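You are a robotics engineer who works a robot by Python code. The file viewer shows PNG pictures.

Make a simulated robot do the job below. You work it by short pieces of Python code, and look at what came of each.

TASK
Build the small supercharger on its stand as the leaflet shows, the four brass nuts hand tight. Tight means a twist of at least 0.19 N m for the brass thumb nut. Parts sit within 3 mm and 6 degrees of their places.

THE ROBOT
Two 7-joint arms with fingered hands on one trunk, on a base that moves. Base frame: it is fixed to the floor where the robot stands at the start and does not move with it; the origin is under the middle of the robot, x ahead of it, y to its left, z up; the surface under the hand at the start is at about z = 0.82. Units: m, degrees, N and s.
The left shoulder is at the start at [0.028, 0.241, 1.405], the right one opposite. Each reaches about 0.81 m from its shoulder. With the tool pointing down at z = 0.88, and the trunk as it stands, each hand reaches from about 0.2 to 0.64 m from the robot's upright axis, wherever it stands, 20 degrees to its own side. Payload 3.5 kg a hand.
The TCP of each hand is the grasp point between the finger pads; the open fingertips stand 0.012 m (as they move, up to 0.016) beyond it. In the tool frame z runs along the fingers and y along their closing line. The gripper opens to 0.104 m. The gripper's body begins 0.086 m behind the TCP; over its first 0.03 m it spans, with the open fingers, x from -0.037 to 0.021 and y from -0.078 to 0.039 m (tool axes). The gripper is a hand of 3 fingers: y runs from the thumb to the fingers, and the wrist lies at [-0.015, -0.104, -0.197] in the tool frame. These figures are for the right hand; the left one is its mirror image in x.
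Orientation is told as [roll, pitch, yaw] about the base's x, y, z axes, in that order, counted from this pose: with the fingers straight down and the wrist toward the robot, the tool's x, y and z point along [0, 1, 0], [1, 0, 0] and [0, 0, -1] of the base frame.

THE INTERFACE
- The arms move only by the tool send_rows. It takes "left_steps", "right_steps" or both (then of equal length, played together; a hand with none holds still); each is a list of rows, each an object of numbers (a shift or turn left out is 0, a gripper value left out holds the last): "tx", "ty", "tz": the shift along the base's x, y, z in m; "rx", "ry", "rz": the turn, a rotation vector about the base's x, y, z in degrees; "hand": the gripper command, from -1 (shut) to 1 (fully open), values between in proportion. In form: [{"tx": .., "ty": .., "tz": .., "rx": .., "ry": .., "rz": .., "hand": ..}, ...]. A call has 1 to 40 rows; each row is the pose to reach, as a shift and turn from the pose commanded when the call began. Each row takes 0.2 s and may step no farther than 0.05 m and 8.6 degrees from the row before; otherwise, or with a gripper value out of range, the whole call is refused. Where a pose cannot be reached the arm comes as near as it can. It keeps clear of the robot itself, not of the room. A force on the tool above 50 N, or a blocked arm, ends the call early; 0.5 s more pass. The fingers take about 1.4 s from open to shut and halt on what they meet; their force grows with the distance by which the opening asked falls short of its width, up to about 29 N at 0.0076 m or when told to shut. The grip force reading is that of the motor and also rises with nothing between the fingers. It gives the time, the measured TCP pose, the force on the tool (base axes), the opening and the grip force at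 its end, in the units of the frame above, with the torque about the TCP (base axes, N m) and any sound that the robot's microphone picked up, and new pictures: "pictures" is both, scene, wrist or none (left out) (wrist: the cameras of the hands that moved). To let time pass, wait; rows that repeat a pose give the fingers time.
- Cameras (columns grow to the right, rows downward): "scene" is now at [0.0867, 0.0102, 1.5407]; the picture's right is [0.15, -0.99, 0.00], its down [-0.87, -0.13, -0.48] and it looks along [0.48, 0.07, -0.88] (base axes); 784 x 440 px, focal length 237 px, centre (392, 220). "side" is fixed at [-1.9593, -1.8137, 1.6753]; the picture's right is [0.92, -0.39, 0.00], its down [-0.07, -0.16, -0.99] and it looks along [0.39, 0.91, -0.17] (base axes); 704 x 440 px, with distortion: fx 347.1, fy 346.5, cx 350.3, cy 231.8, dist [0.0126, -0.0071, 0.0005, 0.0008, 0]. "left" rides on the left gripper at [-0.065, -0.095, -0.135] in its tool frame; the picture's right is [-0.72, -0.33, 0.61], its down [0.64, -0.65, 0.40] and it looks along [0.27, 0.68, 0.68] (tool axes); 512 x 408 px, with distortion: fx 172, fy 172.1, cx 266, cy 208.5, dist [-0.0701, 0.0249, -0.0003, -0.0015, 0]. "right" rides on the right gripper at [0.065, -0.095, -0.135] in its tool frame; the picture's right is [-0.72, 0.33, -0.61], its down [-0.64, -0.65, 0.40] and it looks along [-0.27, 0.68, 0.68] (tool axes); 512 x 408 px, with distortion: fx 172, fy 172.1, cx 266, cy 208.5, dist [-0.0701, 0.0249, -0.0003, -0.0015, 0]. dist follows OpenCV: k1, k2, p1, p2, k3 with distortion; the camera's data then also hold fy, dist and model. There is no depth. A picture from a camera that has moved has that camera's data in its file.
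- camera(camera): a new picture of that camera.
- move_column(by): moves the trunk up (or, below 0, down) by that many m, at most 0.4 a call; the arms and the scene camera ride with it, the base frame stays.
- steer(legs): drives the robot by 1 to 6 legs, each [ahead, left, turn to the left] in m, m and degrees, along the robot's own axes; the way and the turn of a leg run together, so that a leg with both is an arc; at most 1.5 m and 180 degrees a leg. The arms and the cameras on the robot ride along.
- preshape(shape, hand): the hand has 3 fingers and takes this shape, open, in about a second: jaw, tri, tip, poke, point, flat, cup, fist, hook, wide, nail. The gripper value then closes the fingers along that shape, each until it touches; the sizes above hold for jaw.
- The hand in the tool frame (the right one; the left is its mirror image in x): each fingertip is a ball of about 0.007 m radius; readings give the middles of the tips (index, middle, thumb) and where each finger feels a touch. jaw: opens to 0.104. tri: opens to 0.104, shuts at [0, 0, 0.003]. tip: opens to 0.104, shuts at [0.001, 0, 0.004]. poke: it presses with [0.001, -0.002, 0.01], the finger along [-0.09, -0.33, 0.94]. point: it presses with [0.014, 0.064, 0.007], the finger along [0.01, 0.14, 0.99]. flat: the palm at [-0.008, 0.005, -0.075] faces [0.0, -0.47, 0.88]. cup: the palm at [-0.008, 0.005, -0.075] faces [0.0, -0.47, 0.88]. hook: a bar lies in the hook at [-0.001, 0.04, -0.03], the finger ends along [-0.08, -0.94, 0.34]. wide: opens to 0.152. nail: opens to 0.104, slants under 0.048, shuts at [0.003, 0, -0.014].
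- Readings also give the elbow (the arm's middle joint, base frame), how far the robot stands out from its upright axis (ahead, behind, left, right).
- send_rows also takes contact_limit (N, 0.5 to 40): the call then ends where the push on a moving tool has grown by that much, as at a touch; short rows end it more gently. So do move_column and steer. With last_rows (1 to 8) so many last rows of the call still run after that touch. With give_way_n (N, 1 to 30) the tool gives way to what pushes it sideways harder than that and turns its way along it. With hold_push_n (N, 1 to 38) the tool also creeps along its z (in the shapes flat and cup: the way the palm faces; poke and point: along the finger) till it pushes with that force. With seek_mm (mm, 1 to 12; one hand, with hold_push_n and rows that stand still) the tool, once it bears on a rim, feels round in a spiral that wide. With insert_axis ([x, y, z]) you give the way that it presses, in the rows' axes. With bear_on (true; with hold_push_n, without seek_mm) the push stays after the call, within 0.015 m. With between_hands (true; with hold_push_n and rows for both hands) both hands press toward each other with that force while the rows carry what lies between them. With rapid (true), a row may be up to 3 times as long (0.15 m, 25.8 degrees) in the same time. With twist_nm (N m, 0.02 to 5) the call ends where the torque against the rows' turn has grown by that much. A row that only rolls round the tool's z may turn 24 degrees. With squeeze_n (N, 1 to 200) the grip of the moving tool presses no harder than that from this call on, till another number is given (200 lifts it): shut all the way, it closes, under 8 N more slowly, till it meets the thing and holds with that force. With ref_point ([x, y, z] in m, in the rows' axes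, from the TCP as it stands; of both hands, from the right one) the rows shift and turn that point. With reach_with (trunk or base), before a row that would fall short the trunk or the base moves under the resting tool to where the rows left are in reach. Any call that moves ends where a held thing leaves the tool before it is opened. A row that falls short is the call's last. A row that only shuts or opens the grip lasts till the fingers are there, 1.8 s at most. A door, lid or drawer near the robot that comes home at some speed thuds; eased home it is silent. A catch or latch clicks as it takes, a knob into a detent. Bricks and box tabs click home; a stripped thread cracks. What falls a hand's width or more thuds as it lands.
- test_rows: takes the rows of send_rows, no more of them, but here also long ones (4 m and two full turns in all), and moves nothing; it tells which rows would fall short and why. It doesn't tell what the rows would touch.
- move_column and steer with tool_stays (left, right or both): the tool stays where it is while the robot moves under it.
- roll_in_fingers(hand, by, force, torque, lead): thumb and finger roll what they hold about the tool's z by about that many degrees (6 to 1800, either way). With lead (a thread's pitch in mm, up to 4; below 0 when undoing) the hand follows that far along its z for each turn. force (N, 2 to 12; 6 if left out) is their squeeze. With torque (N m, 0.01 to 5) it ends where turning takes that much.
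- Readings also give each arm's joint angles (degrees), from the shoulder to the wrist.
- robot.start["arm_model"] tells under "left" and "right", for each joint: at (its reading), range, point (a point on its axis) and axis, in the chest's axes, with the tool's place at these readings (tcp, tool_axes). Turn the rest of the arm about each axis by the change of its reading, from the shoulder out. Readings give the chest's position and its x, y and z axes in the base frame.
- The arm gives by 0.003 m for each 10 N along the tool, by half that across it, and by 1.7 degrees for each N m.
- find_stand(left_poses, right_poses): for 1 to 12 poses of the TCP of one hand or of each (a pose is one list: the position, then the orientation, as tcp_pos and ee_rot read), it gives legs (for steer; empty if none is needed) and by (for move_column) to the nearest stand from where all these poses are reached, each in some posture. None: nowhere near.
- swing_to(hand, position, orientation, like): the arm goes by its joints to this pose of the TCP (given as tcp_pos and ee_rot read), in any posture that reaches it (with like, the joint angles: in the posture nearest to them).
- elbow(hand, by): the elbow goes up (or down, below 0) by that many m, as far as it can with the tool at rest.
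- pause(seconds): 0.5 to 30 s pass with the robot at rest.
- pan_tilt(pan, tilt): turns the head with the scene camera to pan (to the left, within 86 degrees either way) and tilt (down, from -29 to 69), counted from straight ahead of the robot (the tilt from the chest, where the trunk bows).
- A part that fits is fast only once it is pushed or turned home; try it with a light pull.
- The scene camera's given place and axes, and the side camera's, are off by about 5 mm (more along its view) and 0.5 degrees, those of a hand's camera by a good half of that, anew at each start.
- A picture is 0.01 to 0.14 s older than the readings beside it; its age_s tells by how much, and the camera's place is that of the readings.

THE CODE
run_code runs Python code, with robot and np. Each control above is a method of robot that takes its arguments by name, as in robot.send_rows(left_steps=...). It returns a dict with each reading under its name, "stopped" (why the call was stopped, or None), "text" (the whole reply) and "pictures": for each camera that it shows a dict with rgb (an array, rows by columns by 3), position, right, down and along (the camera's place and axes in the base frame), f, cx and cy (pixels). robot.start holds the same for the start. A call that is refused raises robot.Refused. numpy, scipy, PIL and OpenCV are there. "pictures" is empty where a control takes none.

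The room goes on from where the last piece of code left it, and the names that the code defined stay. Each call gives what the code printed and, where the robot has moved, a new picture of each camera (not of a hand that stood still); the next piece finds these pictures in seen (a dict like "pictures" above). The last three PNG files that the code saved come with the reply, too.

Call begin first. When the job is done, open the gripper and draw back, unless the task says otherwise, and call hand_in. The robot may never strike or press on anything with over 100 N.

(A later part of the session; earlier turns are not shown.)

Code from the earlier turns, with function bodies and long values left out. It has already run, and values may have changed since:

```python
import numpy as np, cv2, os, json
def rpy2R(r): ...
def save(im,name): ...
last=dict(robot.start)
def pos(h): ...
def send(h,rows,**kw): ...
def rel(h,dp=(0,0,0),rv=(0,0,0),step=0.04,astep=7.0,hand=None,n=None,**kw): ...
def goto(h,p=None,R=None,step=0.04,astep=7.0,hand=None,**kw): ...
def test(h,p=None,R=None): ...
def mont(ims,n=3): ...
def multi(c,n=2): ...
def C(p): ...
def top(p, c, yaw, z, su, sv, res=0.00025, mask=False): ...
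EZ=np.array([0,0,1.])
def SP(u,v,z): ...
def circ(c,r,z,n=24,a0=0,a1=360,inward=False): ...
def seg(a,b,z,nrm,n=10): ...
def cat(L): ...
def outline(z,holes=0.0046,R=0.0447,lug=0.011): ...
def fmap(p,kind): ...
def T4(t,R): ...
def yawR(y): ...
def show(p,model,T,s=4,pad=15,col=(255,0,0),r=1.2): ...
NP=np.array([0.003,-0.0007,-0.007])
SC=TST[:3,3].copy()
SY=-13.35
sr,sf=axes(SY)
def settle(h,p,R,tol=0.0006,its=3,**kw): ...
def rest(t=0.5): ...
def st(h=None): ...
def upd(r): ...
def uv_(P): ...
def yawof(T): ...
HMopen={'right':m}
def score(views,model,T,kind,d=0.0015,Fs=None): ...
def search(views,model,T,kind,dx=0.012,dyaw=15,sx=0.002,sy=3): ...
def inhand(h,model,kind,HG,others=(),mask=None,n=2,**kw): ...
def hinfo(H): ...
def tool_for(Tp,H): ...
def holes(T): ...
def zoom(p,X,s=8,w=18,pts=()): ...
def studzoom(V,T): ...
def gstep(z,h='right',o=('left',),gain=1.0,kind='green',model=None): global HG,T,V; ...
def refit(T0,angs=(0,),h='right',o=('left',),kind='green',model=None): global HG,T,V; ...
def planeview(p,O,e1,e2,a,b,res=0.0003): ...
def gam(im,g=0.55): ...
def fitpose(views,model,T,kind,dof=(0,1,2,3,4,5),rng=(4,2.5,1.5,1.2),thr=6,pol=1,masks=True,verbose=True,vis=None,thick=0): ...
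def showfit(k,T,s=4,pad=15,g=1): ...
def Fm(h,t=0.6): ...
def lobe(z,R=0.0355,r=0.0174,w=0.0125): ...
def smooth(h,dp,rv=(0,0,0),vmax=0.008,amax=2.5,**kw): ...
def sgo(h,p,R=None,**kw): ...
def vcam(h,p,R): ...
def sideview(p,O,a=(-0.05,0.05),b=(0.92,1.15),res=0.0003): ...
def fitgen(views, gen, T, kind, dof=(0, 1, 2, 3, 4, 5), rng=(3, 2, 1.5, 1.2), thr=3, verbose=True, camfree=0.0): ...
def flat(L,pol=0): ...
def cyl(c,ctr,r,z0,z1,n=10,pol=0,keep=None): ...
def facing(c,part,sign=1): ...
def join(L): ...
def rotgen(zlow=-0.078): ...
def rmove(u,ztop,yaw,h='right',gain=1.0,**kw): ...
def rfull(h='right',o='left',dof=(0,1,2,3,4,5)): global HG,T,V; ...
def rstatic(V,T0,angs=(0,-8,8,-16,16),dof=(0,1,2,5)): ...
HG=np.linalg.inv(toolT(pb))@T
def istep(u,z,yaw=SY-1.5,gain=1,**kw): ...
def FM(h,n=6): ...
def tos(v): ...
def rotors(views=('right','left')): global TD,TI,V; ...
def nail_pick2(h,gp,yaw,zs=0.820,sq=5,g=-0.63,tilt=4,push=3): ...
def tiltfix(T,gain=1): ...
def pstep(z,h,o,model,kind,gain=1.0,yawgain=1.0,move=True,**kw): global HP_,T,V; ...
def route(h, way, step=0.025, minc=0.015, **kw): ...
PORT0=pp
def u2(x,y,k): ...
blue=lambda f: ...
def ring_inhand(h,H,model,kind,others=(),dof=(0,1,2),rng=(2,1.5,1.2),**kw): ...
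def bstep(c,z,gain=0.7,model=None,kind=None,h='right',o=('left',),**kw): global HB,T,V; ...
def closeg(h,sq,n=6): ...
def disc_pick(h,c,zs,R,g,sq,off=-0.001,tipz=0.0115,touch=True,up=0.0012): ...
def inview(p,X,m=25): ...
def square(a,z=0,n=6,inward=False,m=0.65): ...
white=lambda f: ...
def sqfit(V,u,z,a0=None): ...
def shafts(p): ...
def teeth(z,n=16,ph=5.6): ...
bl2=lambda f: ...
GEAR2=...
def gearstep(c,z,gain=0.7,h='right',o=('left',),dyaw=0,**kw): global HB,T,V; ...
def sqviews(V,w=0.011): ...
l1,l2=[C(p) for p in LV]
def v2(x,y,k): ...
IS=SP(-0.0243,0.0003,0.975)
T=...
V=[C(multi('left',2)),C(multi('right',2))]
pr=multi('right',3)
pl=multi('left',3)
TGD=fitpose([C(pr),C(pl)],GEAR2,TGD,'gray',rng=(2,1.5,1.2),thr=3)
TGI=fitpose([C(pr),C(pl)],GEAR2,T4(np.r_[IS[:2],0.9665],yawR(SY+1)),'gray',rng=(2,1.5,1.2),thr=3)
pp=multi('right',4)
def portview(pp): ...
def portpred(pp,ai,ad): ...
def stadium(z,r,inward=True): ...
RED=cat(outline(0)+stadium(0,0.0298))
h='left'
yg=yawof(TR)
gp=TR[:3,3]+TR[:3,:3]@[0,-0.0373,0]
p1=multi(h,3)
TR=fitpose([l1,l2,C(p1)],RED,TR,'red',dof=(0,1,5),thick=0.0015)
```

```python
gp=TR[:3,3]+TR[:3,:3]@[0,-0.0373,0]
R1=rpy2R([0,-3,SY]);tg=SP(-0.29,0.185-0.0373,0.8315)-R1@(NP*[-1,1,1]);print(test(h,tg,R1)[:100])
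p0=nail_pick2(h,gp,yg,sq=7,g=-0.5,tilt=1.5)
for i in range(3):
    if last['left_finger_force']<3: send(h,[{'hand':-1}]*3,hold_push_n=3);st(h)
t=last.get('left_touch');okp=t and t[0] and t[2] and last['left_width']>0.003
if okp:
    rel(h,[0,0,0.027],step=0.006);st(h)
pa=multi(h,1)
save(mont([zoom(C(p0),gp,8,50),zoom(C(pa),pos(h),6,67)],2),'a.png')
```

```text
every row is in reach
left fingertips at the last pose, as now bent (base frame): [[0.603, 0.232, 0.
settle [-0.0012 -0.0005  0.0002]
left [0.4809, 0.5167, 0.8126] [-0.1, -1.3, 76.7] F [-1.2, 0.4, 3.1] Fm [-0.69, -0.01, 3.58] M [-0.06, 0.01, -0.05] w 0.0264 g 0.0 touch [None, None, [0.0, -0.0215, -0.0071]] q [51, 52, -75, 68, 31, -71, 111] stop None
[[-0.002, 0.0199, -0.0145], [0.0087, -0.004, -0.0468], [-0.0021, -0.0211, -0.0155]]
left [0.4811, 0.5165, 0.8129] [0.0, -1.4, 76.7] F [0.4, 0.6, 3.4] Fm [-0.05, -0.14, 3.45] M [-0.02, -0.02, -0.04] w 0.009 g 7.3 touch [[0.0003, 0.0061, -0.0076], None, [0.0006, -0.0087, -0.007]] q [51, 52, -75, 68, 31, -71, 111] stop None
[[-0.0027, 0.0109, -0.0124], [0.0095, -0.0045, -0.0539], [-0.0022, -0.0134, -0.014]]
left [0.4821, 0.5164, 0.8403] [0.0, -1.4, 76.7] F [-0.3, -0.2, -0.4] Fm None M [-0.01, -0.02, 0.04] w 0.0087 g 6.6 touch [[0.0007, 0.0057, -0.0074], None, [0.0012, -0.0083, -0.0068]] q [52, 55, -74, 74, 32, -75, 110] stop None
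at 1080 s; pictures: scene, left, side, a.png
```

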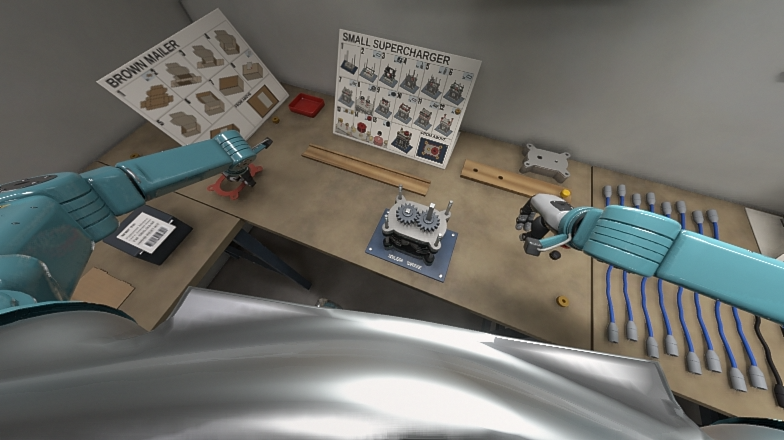

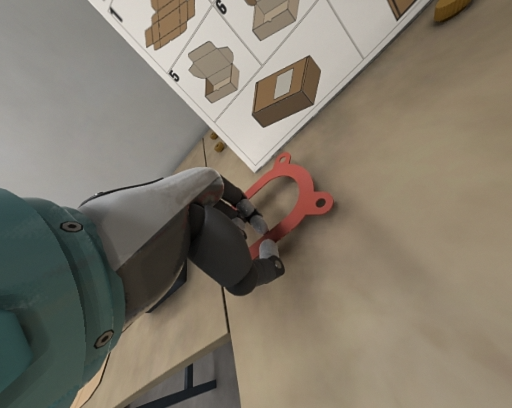

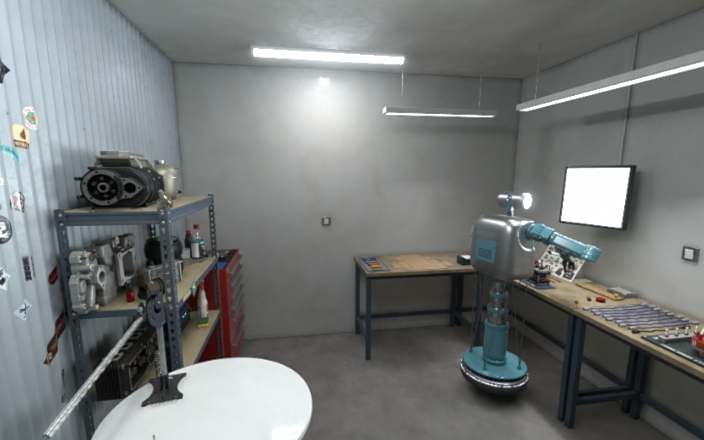

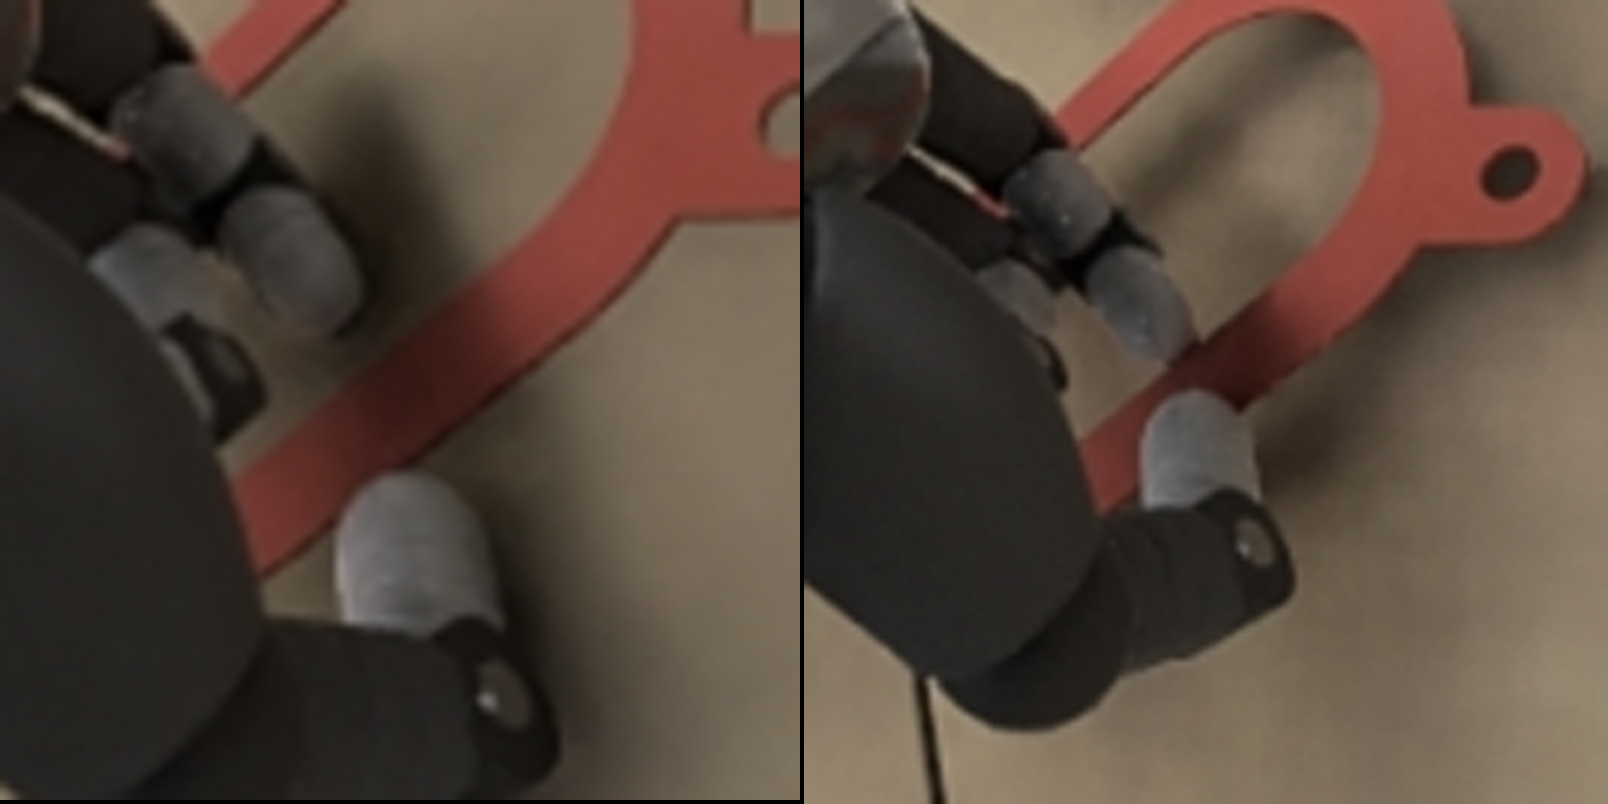

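```python
sgo(h,tg+[0,0,0.017],R1,vmax=0.012,amax=3.2);st(h)
if not last['stopped']:
    settle(h,tg+[0,0,0.004],R1,tol=0.0015,its=2,step=0.005);rel(h,[0,0,-0.003]);st(h)
    send(h,[{'hand':-0.5}])
rel(h,[0,0,0.05],step=0.015)
p1=multi(h,2)
upd(robot.preshape(shape='jaw',hand='left'))
route('right',[(SP(0.1,0.19,0.97),[0,0,55])]);p2=multi('right',2)
TR=search([C(p1),C(p2)],RED,T4(SP(-0.29,0.185,0.8303),yawR(SY)),'red',dx=0.008,dyaw=6)
TR=fitpose([C(p1),C(p2)],RED,TR,'red',thick=0.0015)
save(mont([showfit(k,TR) for k in range(2)],2),'a.png');st()
```

```text
left [0.5849, 0.2407, 0.8393] [-0.1, -3.0, -13.0] F [-0.7, 0.0, 0.0] Fm None M [0.02, 0.03, 0.01] w 0.0087 g 6.7 touch [[0.0, 0.0067, -0.0079], None, [0.001, -0.0098, -0.0064]] q [66, 40, -93, 73, 42, -30, 48] stop None
left [0.5856, 0.2403, 0.8265] [-0.2, -3.0, -13.5] F [-0.4, -1.2, 0.2] Fm None M [-0.03, -0.03, -0.03] w 0.0087 g 6.1 touch [[0.0009, 0.0064, -0.0082], None, [0.0008, -0.009, -0.0067]] q [65, 38, -93, 70, 42, -28, 47] stop None
worst (0.112, 'studs', 0, array([ 0.452, -0.196,  0.971]))
pos [0.62   0.2267 0.83  ] yaw -13.43 tilt(x,y) 0.20 -0.35 uv [-289.5  184.4] n [81, 171] mad 0.38 sd [0.22 0.18 0.26 0.22 0.35 0.2 ]
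left [0.587, 0.2373, 0.8774] [-0.1, -3.0, -13.5] F [0.2, 0.2, 0.3] Fm None M [0.04, 0.04, -0.04] w 0.0954 g 0.1 touch None q [69, 42, -92, 79, 44, -35, 46] stop None
right [0.5378, -0.1534, 0.97] [0.1, 0.2, 54.8] F [0.0, 0.0, -0.1] Fm None M [0.03, -0.02, 0.0] w 0.0062 g 0.1 touch None q [69, 42, -74, 88, 80, -52, -14] stop None
at 1097 s; pictures: scene, right, left, side, a.png
```

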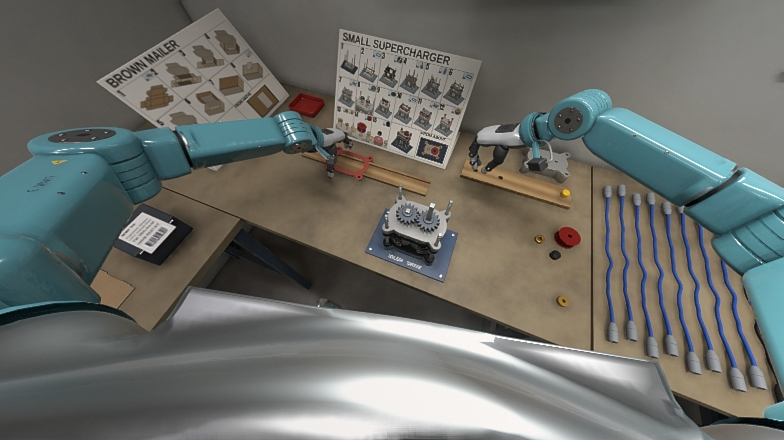

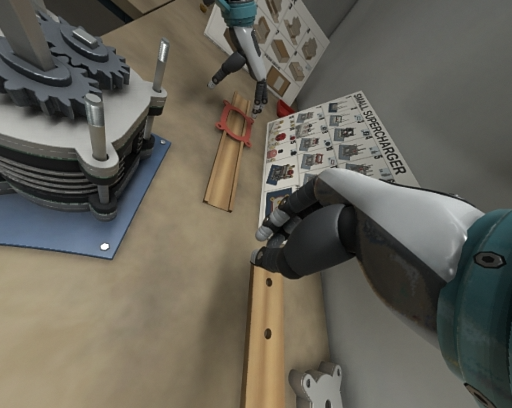

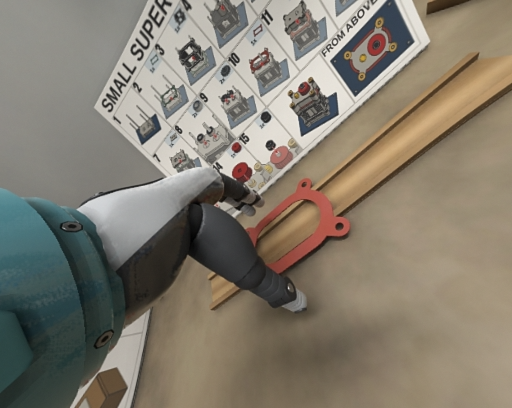

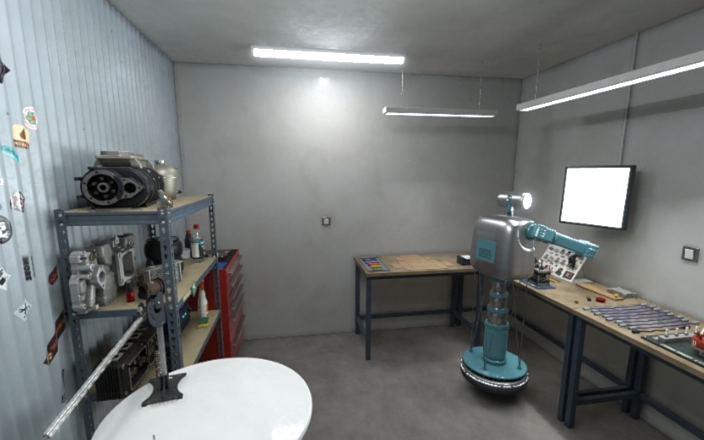

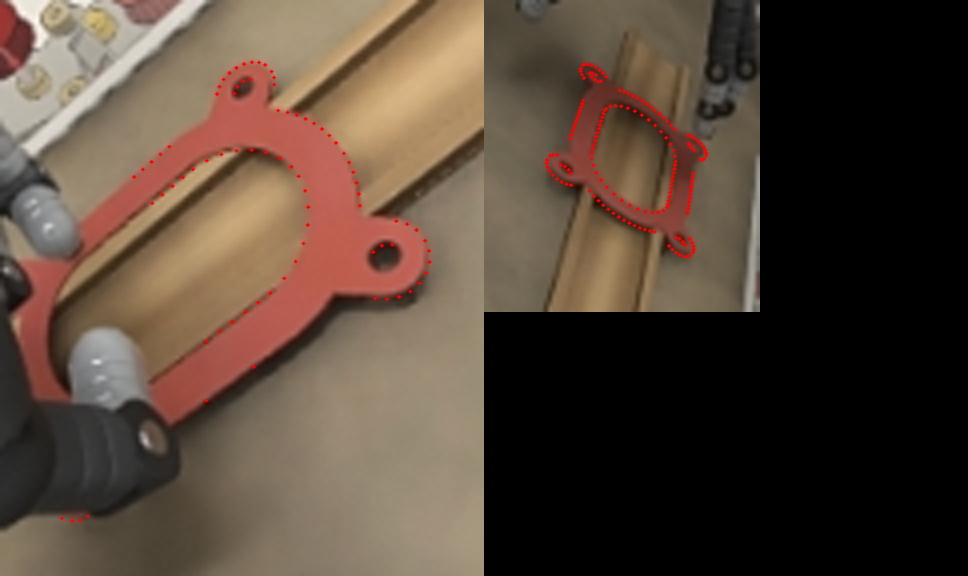

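```python
Rg=rpy2R([0,0,yawof(TR)]);pg=TR[:3,3]+TR[:3,:3]@[-0.003,0,0];pg[2]=0.833
send(h,[{'hand':1}])
goto(h,pg+[0,0,0.035],Rg,step=0.02);settle(h,pg+[0,0,0.02],Rg,tol=0.001,its=2,step=0.008)
p1=multi(h,2);p1['mask']=HMopen[h];TR=fitpose([C(p1),C(p2)],RED,TR,'red',thick=0.0015,dof=(0,1,5))
pg=TR[:3,3]+TR[:3,:3]@[-0.003,0,0];pg[2]=0.833
settle(h,pg+[0,0,0.014],Rg,tol=0.0008,its=2,step=0.008)
rel(h,[0,0,-0.012],step=0.004,contact_limit=4)
e=settle(h,pg,Rg,its=3);print(e,Fm(h,0.5))
if closeg(h,4):
    rel(h,[0,0,0.015],step=0.004);st(h)
    refit(T4(TR[:3,3]+[0,0,0.015],TR[:3,:3]),angs=(0,6,-6),h='left',o=('right',),kind='red',model=RED)
    save(mont([showfit(0,T),showfit(1,T)],2),'a.png')
```

```text
pos [0.6205 0.2273 0.83  ] yaw -13.26 tilt(x,y) 0.20 -0.35 uv [-290.2  184.7] n [96, 170] mad 0.38 sd [0.11 0.15 0.16]
(array([ 0.0016,  0.0017, -0.0001]), array([ 0.1773,  0.2518, -0.5028])) [ 0.06  0.35 -0.25]
left [0.6215, 0.2313, 0.8342] [0.0, -0.2, -13.3] F [0.0, -0.7, 0.3] Fm [0.07, 0.02, 0.11] M [0.02, -0.02, -0.04] w 0.0816 g 4.1 touch [[-0.0058, 0.0447, 0.0019], [0.0109, 0.0445, 0.0024], [0.0006, -0.044, 0.0018]] q [68, 30, -95, 55, 61, -28, 30] stop None
[[-0.0057, 0.0497, 0.0029], [0.0106, 0.0512, 0.0036], [0.0001, -0.0498, 0.0028]]
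left [0.6227, 0.2311, 0.8481] [0.0, -0.2, -13.3] F [0.1, 0.6, -0.4] Fm None M [0.02, 0.0, 0.03] w 0.0817 g 4.1 touch [[-0.0056, 0.0448, 0.0026], [0.0113, 0.0447, 0.0004], [0.0002, -0.0438, 0.002]] q [70, 31, -95, 58, 60, -30, 32] stop None
pos [0.6222 0.226  0.8449] yaw -13.85 tilt(x,y) -1.38 -2.42 [-289.3  186.7] inhand t [-4.2  0.7  2.7] rot [-0.49  2.67  0.44] F [0.1, 0.6, -0.4]
at 1117 s; pictures: scene, left, side, a.png
```

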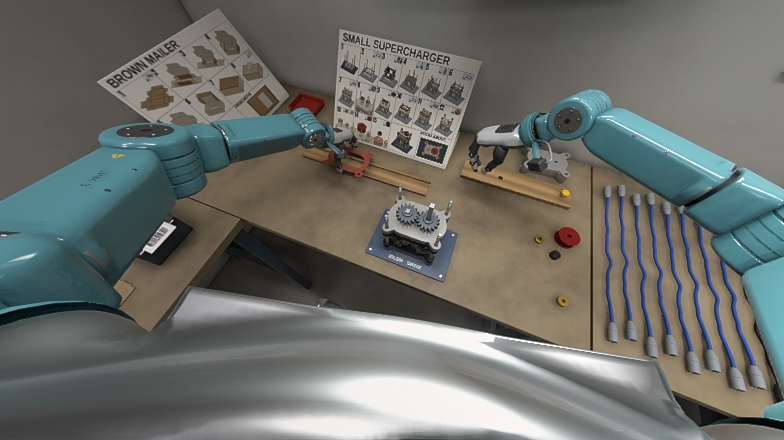

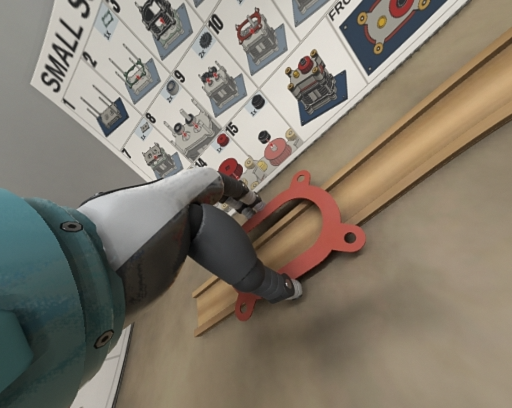

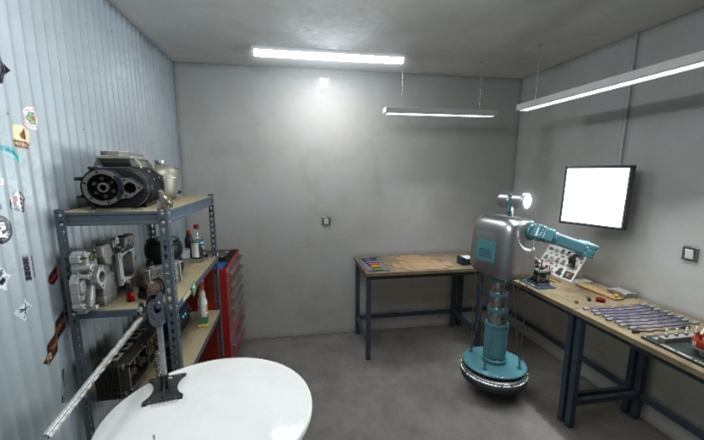

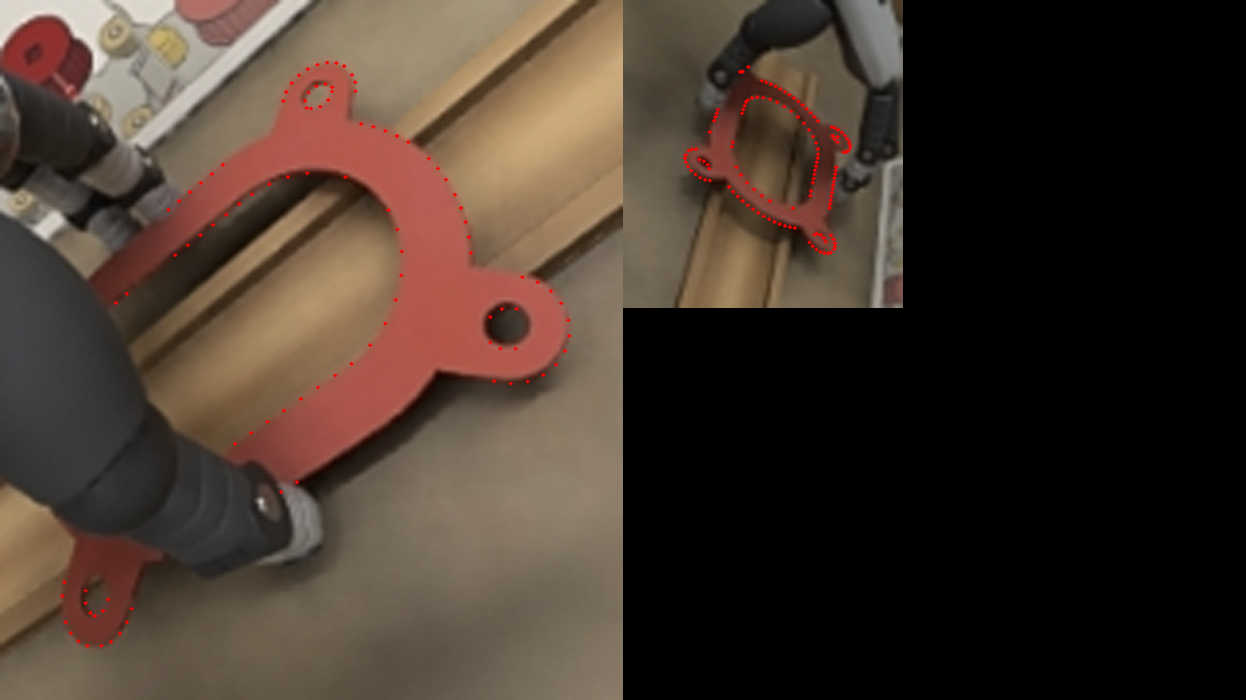

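```python
route('right',[(SP(0.135,0.085,1.0),[0,0,62])])
sgo(h,SP(-0.22,0.12,0.97),vmax=0.012)
r=upd(robot.move_column(by=0.07,tool_stays='right'));st()
Tp=T4(SP(-0.12,0.05,1.055),yawR(SY));p_,R_=tool_for(Tp,HG)
Tp2=T4(SP(0,0,1.048),yawR(SY));p2_,R2_=tool_for(Tp2,HG);print(test(h,p2_,R2_)[:100])
kw=dict(h='left',o=('right',),kind='red',model=RED)
if last['left_width']>0.075:
    sgo(h,p_,R_,vmax=0.012);refit(Tp,angs=(0,6,-6),**kw)
    if np.degrees(np.arccos(T[2,2]))<8:
        p2_,R2_=tool_for(Tp2,HG);sgo(h,p2_,R2_,vmax=0.012);st(h)
        refit(Tp2,angs=(0,6,-6),**kw)
        gstep(1.014,**kw);gstep(1.006,gain=0.7,**kw);gstep(1.003,gain=0.6,**kw)
        save(studzoom(V,T),'b.png')
    save(mont([showfit(0,T),showfit(1,T)],2),'a.png')
```

```text
worst (0.062, 'studs', 0, array([ 0.425, -0.163,  1.   ]))
goto err [0.0007 0.0043 0.0002] [ 0.2  0.1 -0.3]
left [0.5426, 0.1742, 1.0383] [-0.1, -0.2, -13.9] F [0.6, 0.8, -1.1] Fm None M [0.0, -0.02, 0.03] w 0.0827 g 3.8 touch [[-0.0061, 0.0448, 0.0014], [0.0103, 0.045, 0.0013], [0.0003, -0.0445, 0.0023]] q [54, 38, -59, 97, 40, -68, 38] stop None
right [0.4236, -0.1658, 0.9984] [-0.1, 0.2, 62.4] F [-0.3, 0.6, -0.6] Fm None M [0.01, -0.02, -0.03] w 0.0062 g 0.1 touch None q [60, 54, -79, 108, 75, -45, -12] stop None
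every row is in reach
left fingertips at the last pose, as now bent (base frame): [[0.421, -0.025, 1
pos [0.448  0.0921 1.0557] yaw -13.22 tilt(x,y) -0.45 -4.48 [-118.8   48.1] inhand t [-4.3  0.7  1.9] rot [-0.29  7.01  0.49] F [0.6, -0.6, -0.1]
left [0.3759, -0.0062, 1.0499] [-6.8, 0.1, -13.1] F [-0.7, 0.3, 0.8] Fm None M [0.01, 0.01, 0.01] w 0.0831 g 4.2 touch [[-0.0055, 0.0454, 0.0019], [0.0114, 0.0453, -0.001], [-0.0007, -0.0442, 0.001]] q [46, 19, -68, 123, 20, -94, 67] stop None
pos [ 0.3756 -0.0112  1.0485] yaw -13.66 tilt(x,y) -0.65 -0.40 [-1.5  1.6] inhand t [-4.   1.   1.5] rot [-0.59  7.38  0.53] F [-0.7, 0.3, 0.8]
pos [ 0.3731 -0.0135  1.0146] yaw -13.80 tilt(x,y) -0.52 -0.35 uv [ 1.3 -0.3] n [102, 162] mad 0.47 sd [0.13 0.14 0.13 0.14 0.21 0.14]
inhand t [-4.4  0.7  1.4] rot [-0.74  7.95  1.24] [[1.0, 0.2, 16.7], [1.6, 0.2, 17.4], [1.6, -0.7, 16.4], [1.0, -0.7, 15.8]] [0.6, -0.7, 0.1]
pos [ 0.3729 -0.0117  1.0064] yaw -12.67 tilt(x,y) -1.23 -3.84 uv [-0.4 -1. ] n [97, 160] mad 0.48 sd [0.11 0.13 0.13 0.15 0.22 0.12]
inhand t [-4.1  1.   1.1] rot [-1.25 11.73  0.5 ] [[0.2, -1.7, 12.2], [-0.8, -1.7, 12.7], [-1.1, -0.2, 4.6], [-0.1, -0.2, 4.1]] [0.1, -0.2, -0.6]
pos [ 0.3743 -0.0114  1.0032] yaw -13.29 tilt(x,y) 0.40 -0.03 uv [-1.1  0.3] n [106, 167] mad 0.49 sd [0.12 0.14 0.12 0.14 0.2  0.13]
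inhand t [-4.   0.8  1.7] rot [-1.22 11.84  0.71] [[-1.0, 0.3, 5.5], [-1.1, 0.3, 4.9], [-1.1, 0.4, 5.0], [-1.0, 0.4, 5.6]] [0.3, 0.0, -0.6]
at 1136 s; pictures: scene, right, left, side, b.png, a.png
```

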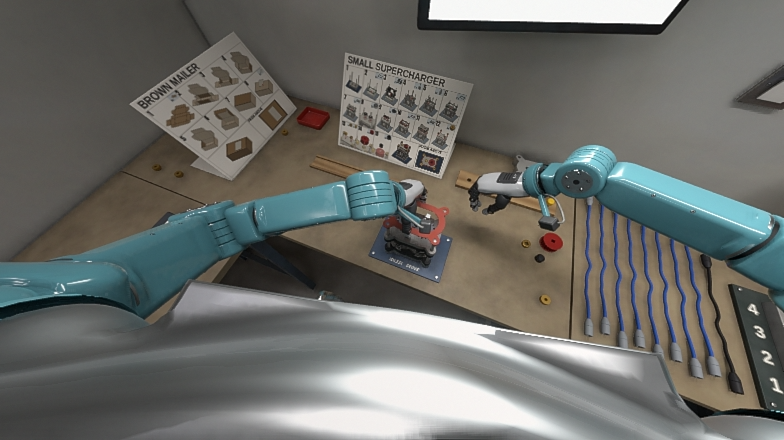

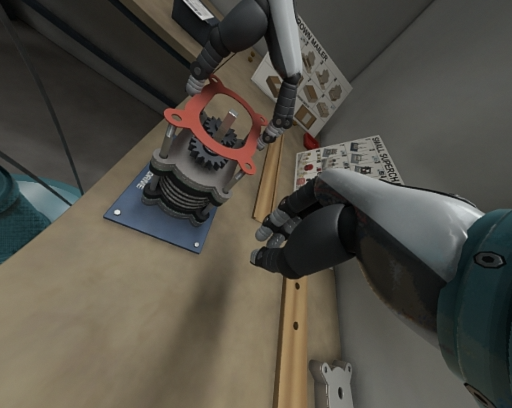

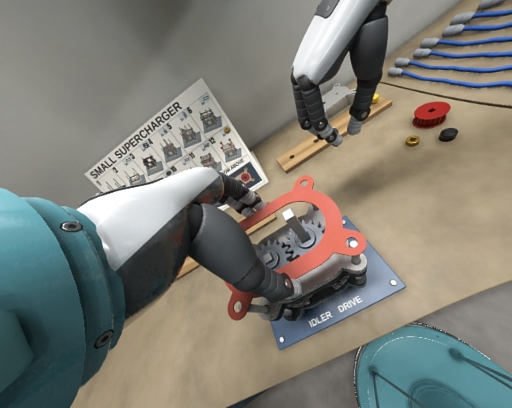

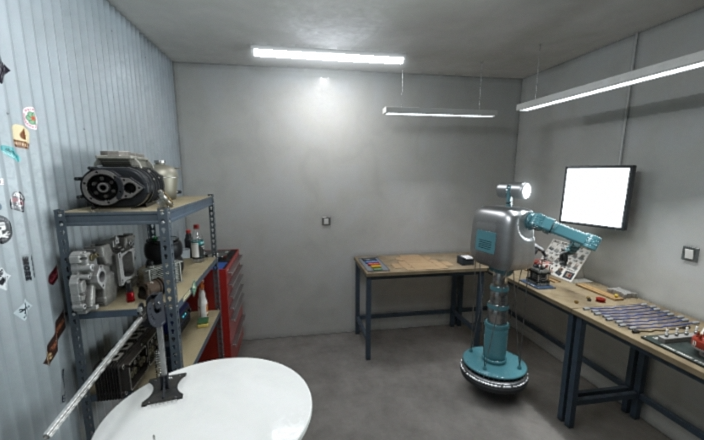

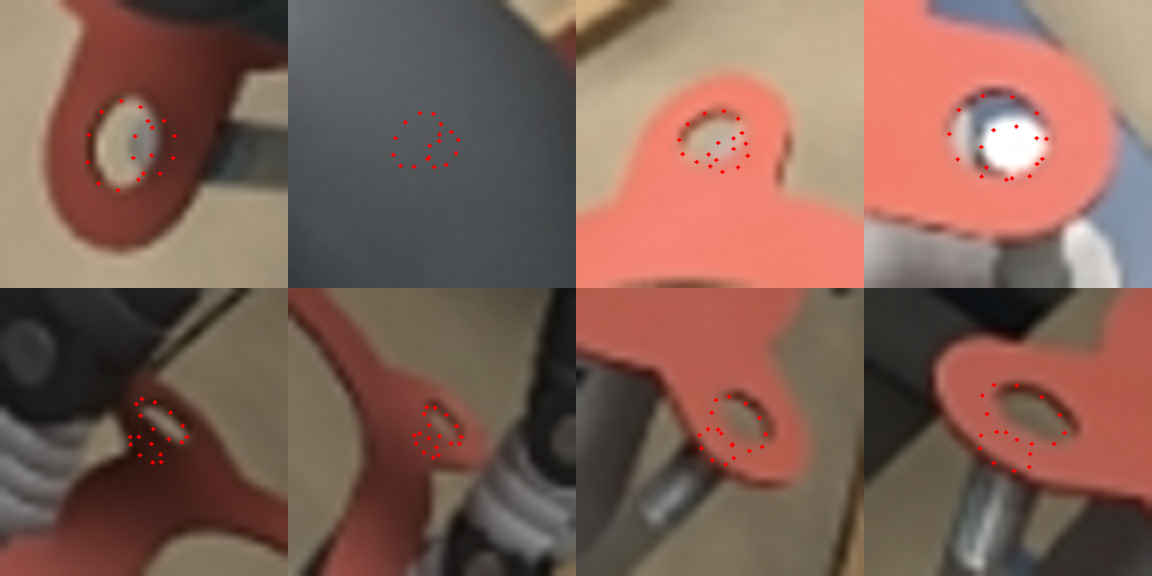

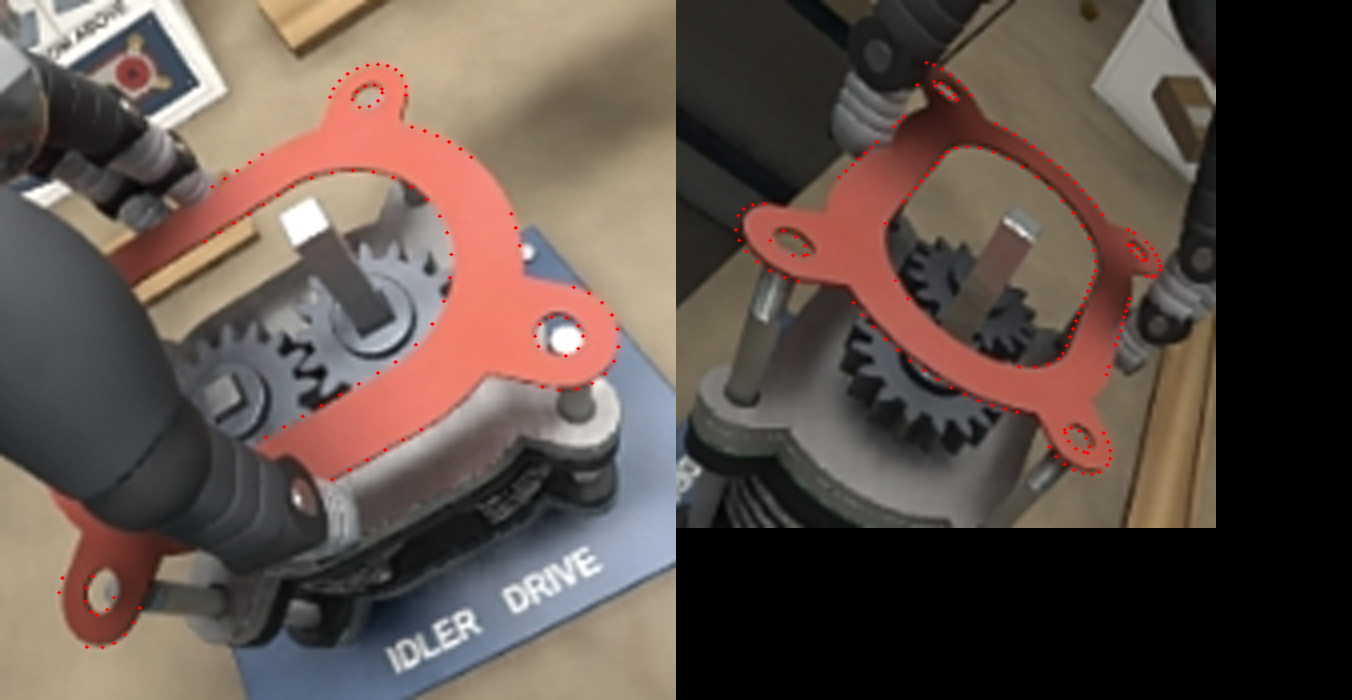

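```python
def gstep2(z,gain=0.5,tiltgain=1.0,h='left',o=('right',),kind='red',model=None):
    global HG,T,V
    d=np.r_[gain*(SC[:2]-T[:2,3]),z-T[2,3]];rel(h,d,tiltfix(T,tiltgain),step=0.003,astep=1,ref_point=[float(a) for a in T[:3,3]-pos(h)])
    HG,T,V=inhand(h,model or RED,kind,HG,others=o,mask=HMopen[h],thick=0.0015,verbose=False);print(round(yawof(T)-SY,2),hinfo(HG),holes(T),last[h+'_wrist_force'],last[h+'_moment'])
    return np.degrees(np.arccos(T[2,2]))
gstep2(1.0005,0.6);a1=studzoom(V,T)
for z in (0.996,0.990,0.982,0.974,0.966):
    a=gstep2(z)
    if z==0.996: save(np.vstack([a1,studzoom(V,T)]),'b.png')
    if a>3.5 or last['stopped']: break
save(mont([showfit(0,T),showfit(1,T)],2),'a.png');st(h)
```

```text
0.16 inhand t [-3.9  0.3  1.2] rot [-1.05 11.81  0.6 ] [[0.7, -1.1, 2.6], [0.4, -1.1, 2.5], [0.4, -0.8, 2.2], [0.7, -0.8, 2.3]] [-0.8, -0.3, 0.6] [0.02, 0.02, -0.03]
-0.2 inhand t [-4.4  0.6  1.5] rot [-0.8  11.79  0.89] [[-1.0, 0.8, -2.9], [-0.7, 0.8, -3.0], [-0.7, 0.4, -2.1], [-1.0, 0.4, -2.0]] [-1.0, 0.7, 0.2] [0.03, 0.0, -0.02]
-0.08 inhand t [-3.9  0.9  1.4] rot [-1.47 11.1   0.96] [[0.2, 0.4, -8.6], [0.3, 0.4, -8.1], [0.3, 0.2, -6.9], [0.2, 0.2, -7.4]] [0.1, -1.1, 0.0] [-0.03, 0.02, -0.01]
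-0.09 inhand t [-4.   1.1  1.8] rot [-0.76 13.32  0.7 ] [[-0.5, 1.1, -14.6], [-0.3, 1.1, -15.5], [-0.4, 0.8, -19.9], [-0.6, 0.8, -19.0]] [-0.4, 0.5, 0.6] [0.0, -0.05, -0.02]
-0.32 inhand t [-4.   1.4  2.3] rot [-1.83 20.27  0.93] [[-0.1, 0.4, -17.5], [0.4, 0.4, -15.5], [-0.5, 0.1, -29.9], [-0.9, 0.1, -31.8]] [1.0, 1.0, 0.0] [0.0, -0.03, 0.07]
left [0.3743, -0.0073, 0.9756] [-13.2, 0.5, -12.8] F [1.0, 1.0, 0.0] Fm None M [0.0, -0.03, 0.07] w 0.0814 g 3.7 touch [[-0.0073, 0.0458, 0.0017], None, [-0.0003, -0.0439, 0.0017]] q [38, 24, -70, 116, 14, -76, 69] stop None
at 1140 s; pictures: scene, left, side, b.png, a.png
```

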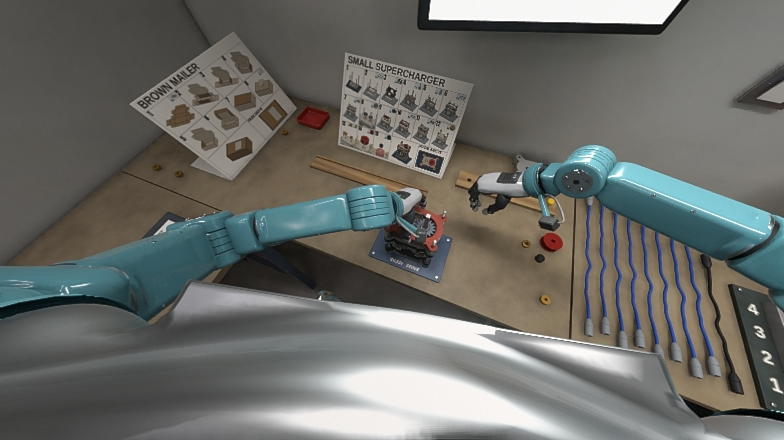

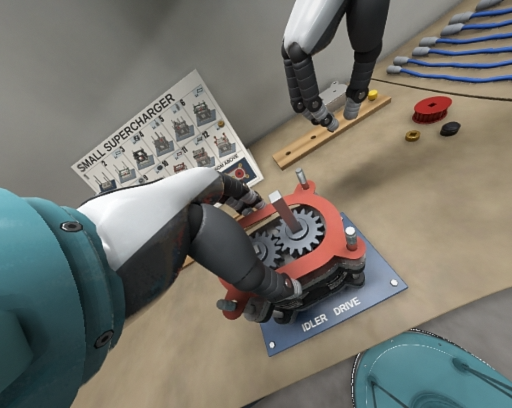

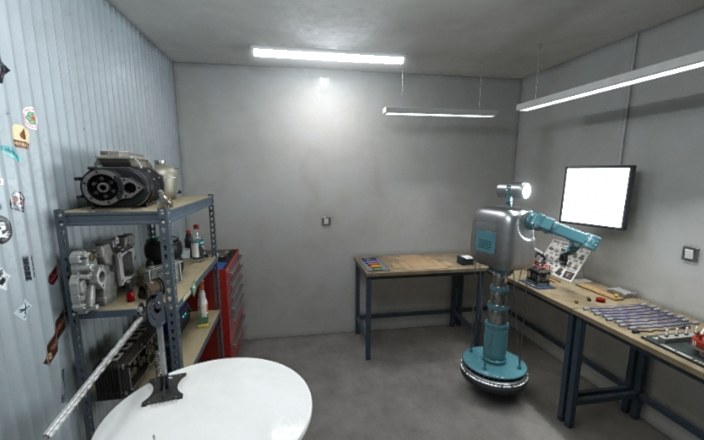

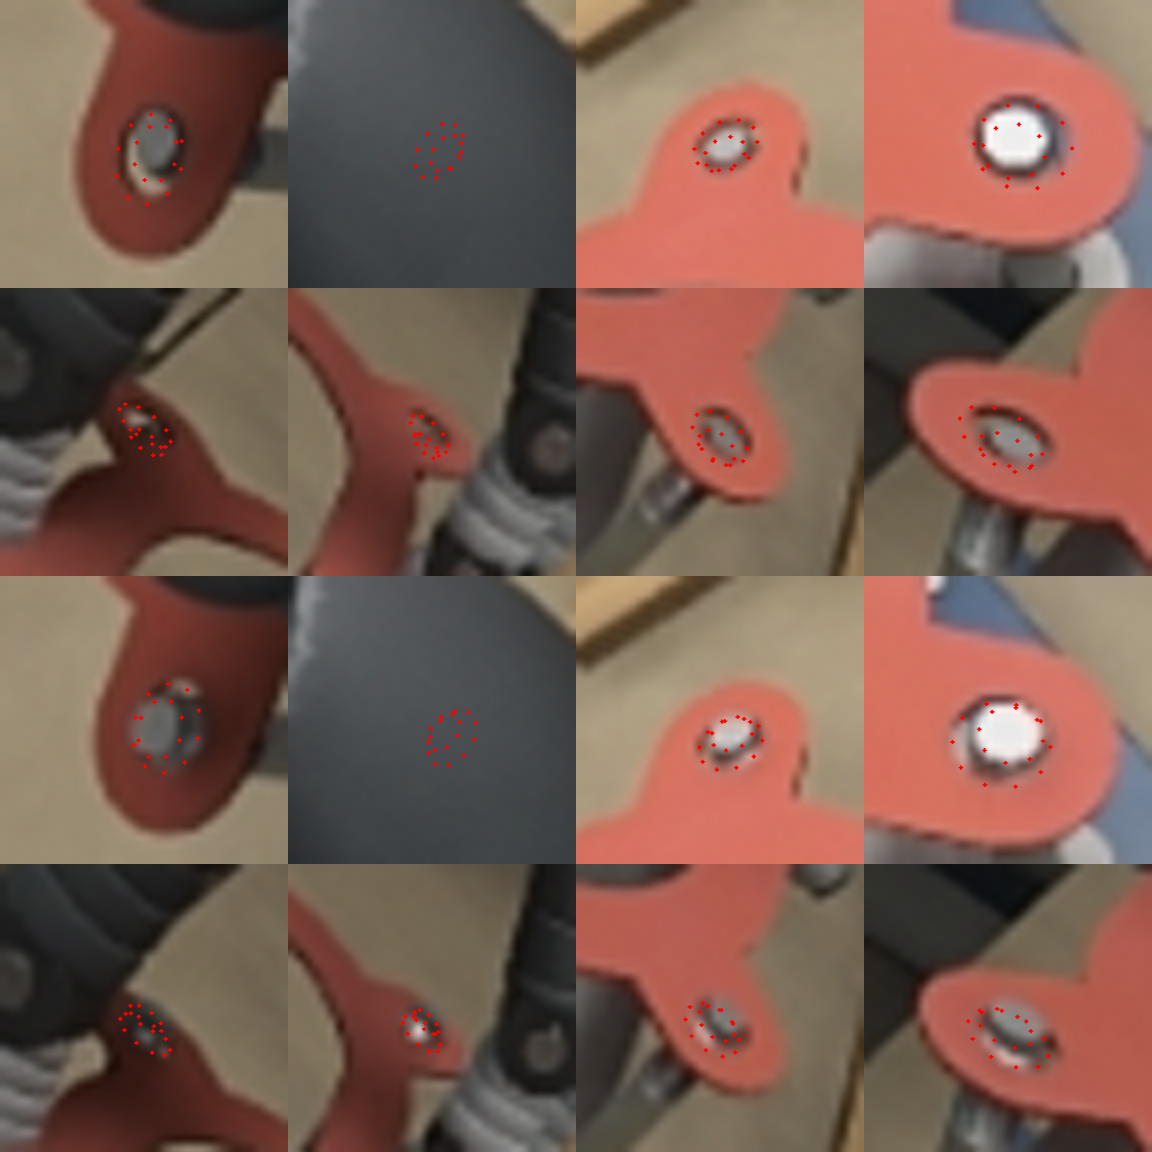

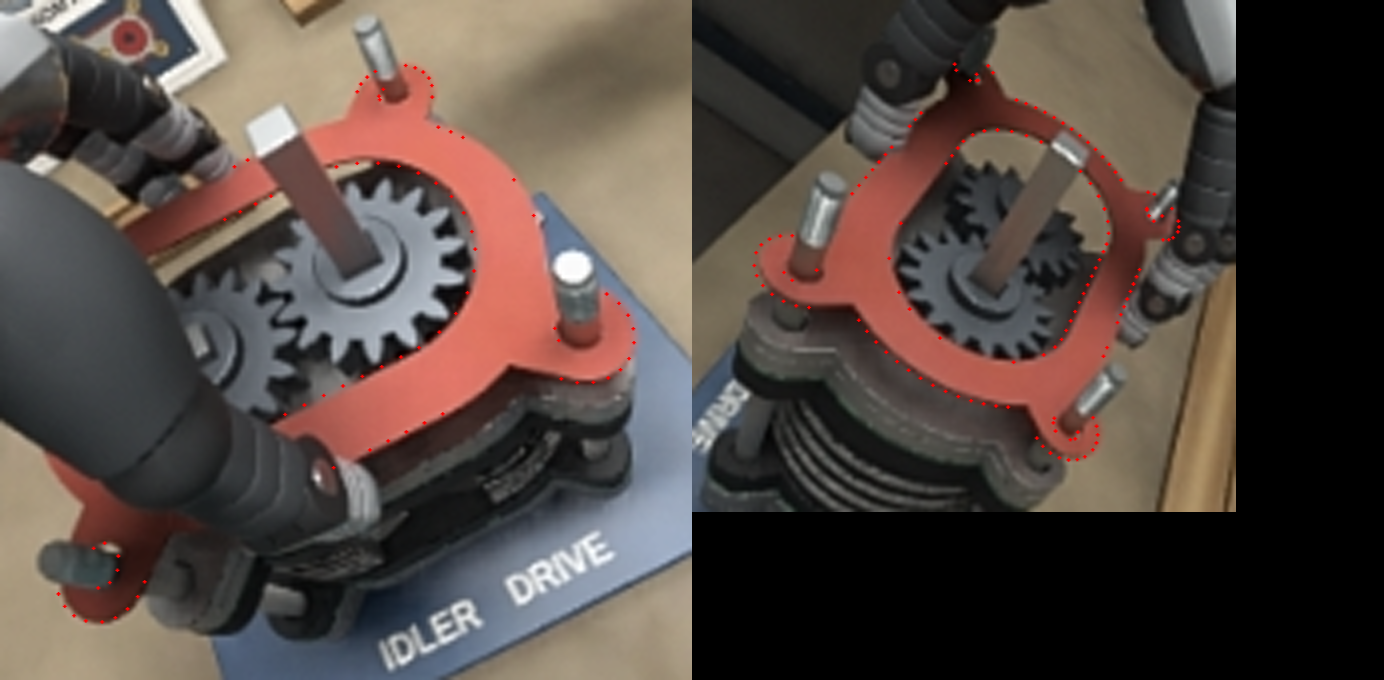

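```python
send(h,[{'hand':1}]);rest(0.5)
T1=T.copy()
p=multi(h);p['mask']=HMopen[h];V=[C(p),C(multi('right'))];Fs=[fmap(v,'red') for v in V]
Ts=[fitpose(V,RED,t,'red',thick=0.0015) for t in (T4(SP(0,0,0.948),yawR(SY)),T1)];sc=[score(V,RED,t,'red',Fs=Fs) for t in Ts];print(sc)
T=Ts[int(np.argmax(sc))];print(holes(T))
save(mont([show(v,RED,T,s=5) for v in V],2),'a.png');st(h)
```

```text
pos [ 0.3759 -0.0141  0.9497] yaw -14.95 tilt(x,y) 1.51 0.44 uv [1.2 2.5] n [38, 36] mad 0.48 sd [0.23 0.26 0.63 0.57 0.68 0.27]
pos [ 0.374  -0.0124  0.968 ] yaw -13.38 tilt(x,y) -4.92 -6.73 uv [0.  0.3] n [78, 151] mad 0.55 sd [0.15 0.17 0.22 0.21 0.4  0.19]
[np.float32(10.46491), np.float32(42.192165)]
[[0.5, -0.1, -24.6], [0.6, -0.2, -19.8], [-0.5, 0.6, -35.3], [-0.5, 0.8, -40.2]]
left [0.3742, -0.0076, 0.9755] [-13.2, 0.5, -12.9] F [1.2, -0.3, 0.1] Fm [-0.35, 0.24, 0.29] M [0.0, 0.0, 0.01] w 0.0984 g 0.1 touch None q [38, 24, -70, 116, 14, -76, 69] stop None
at 1146 s; pictures: scene, left, side, a.png
```

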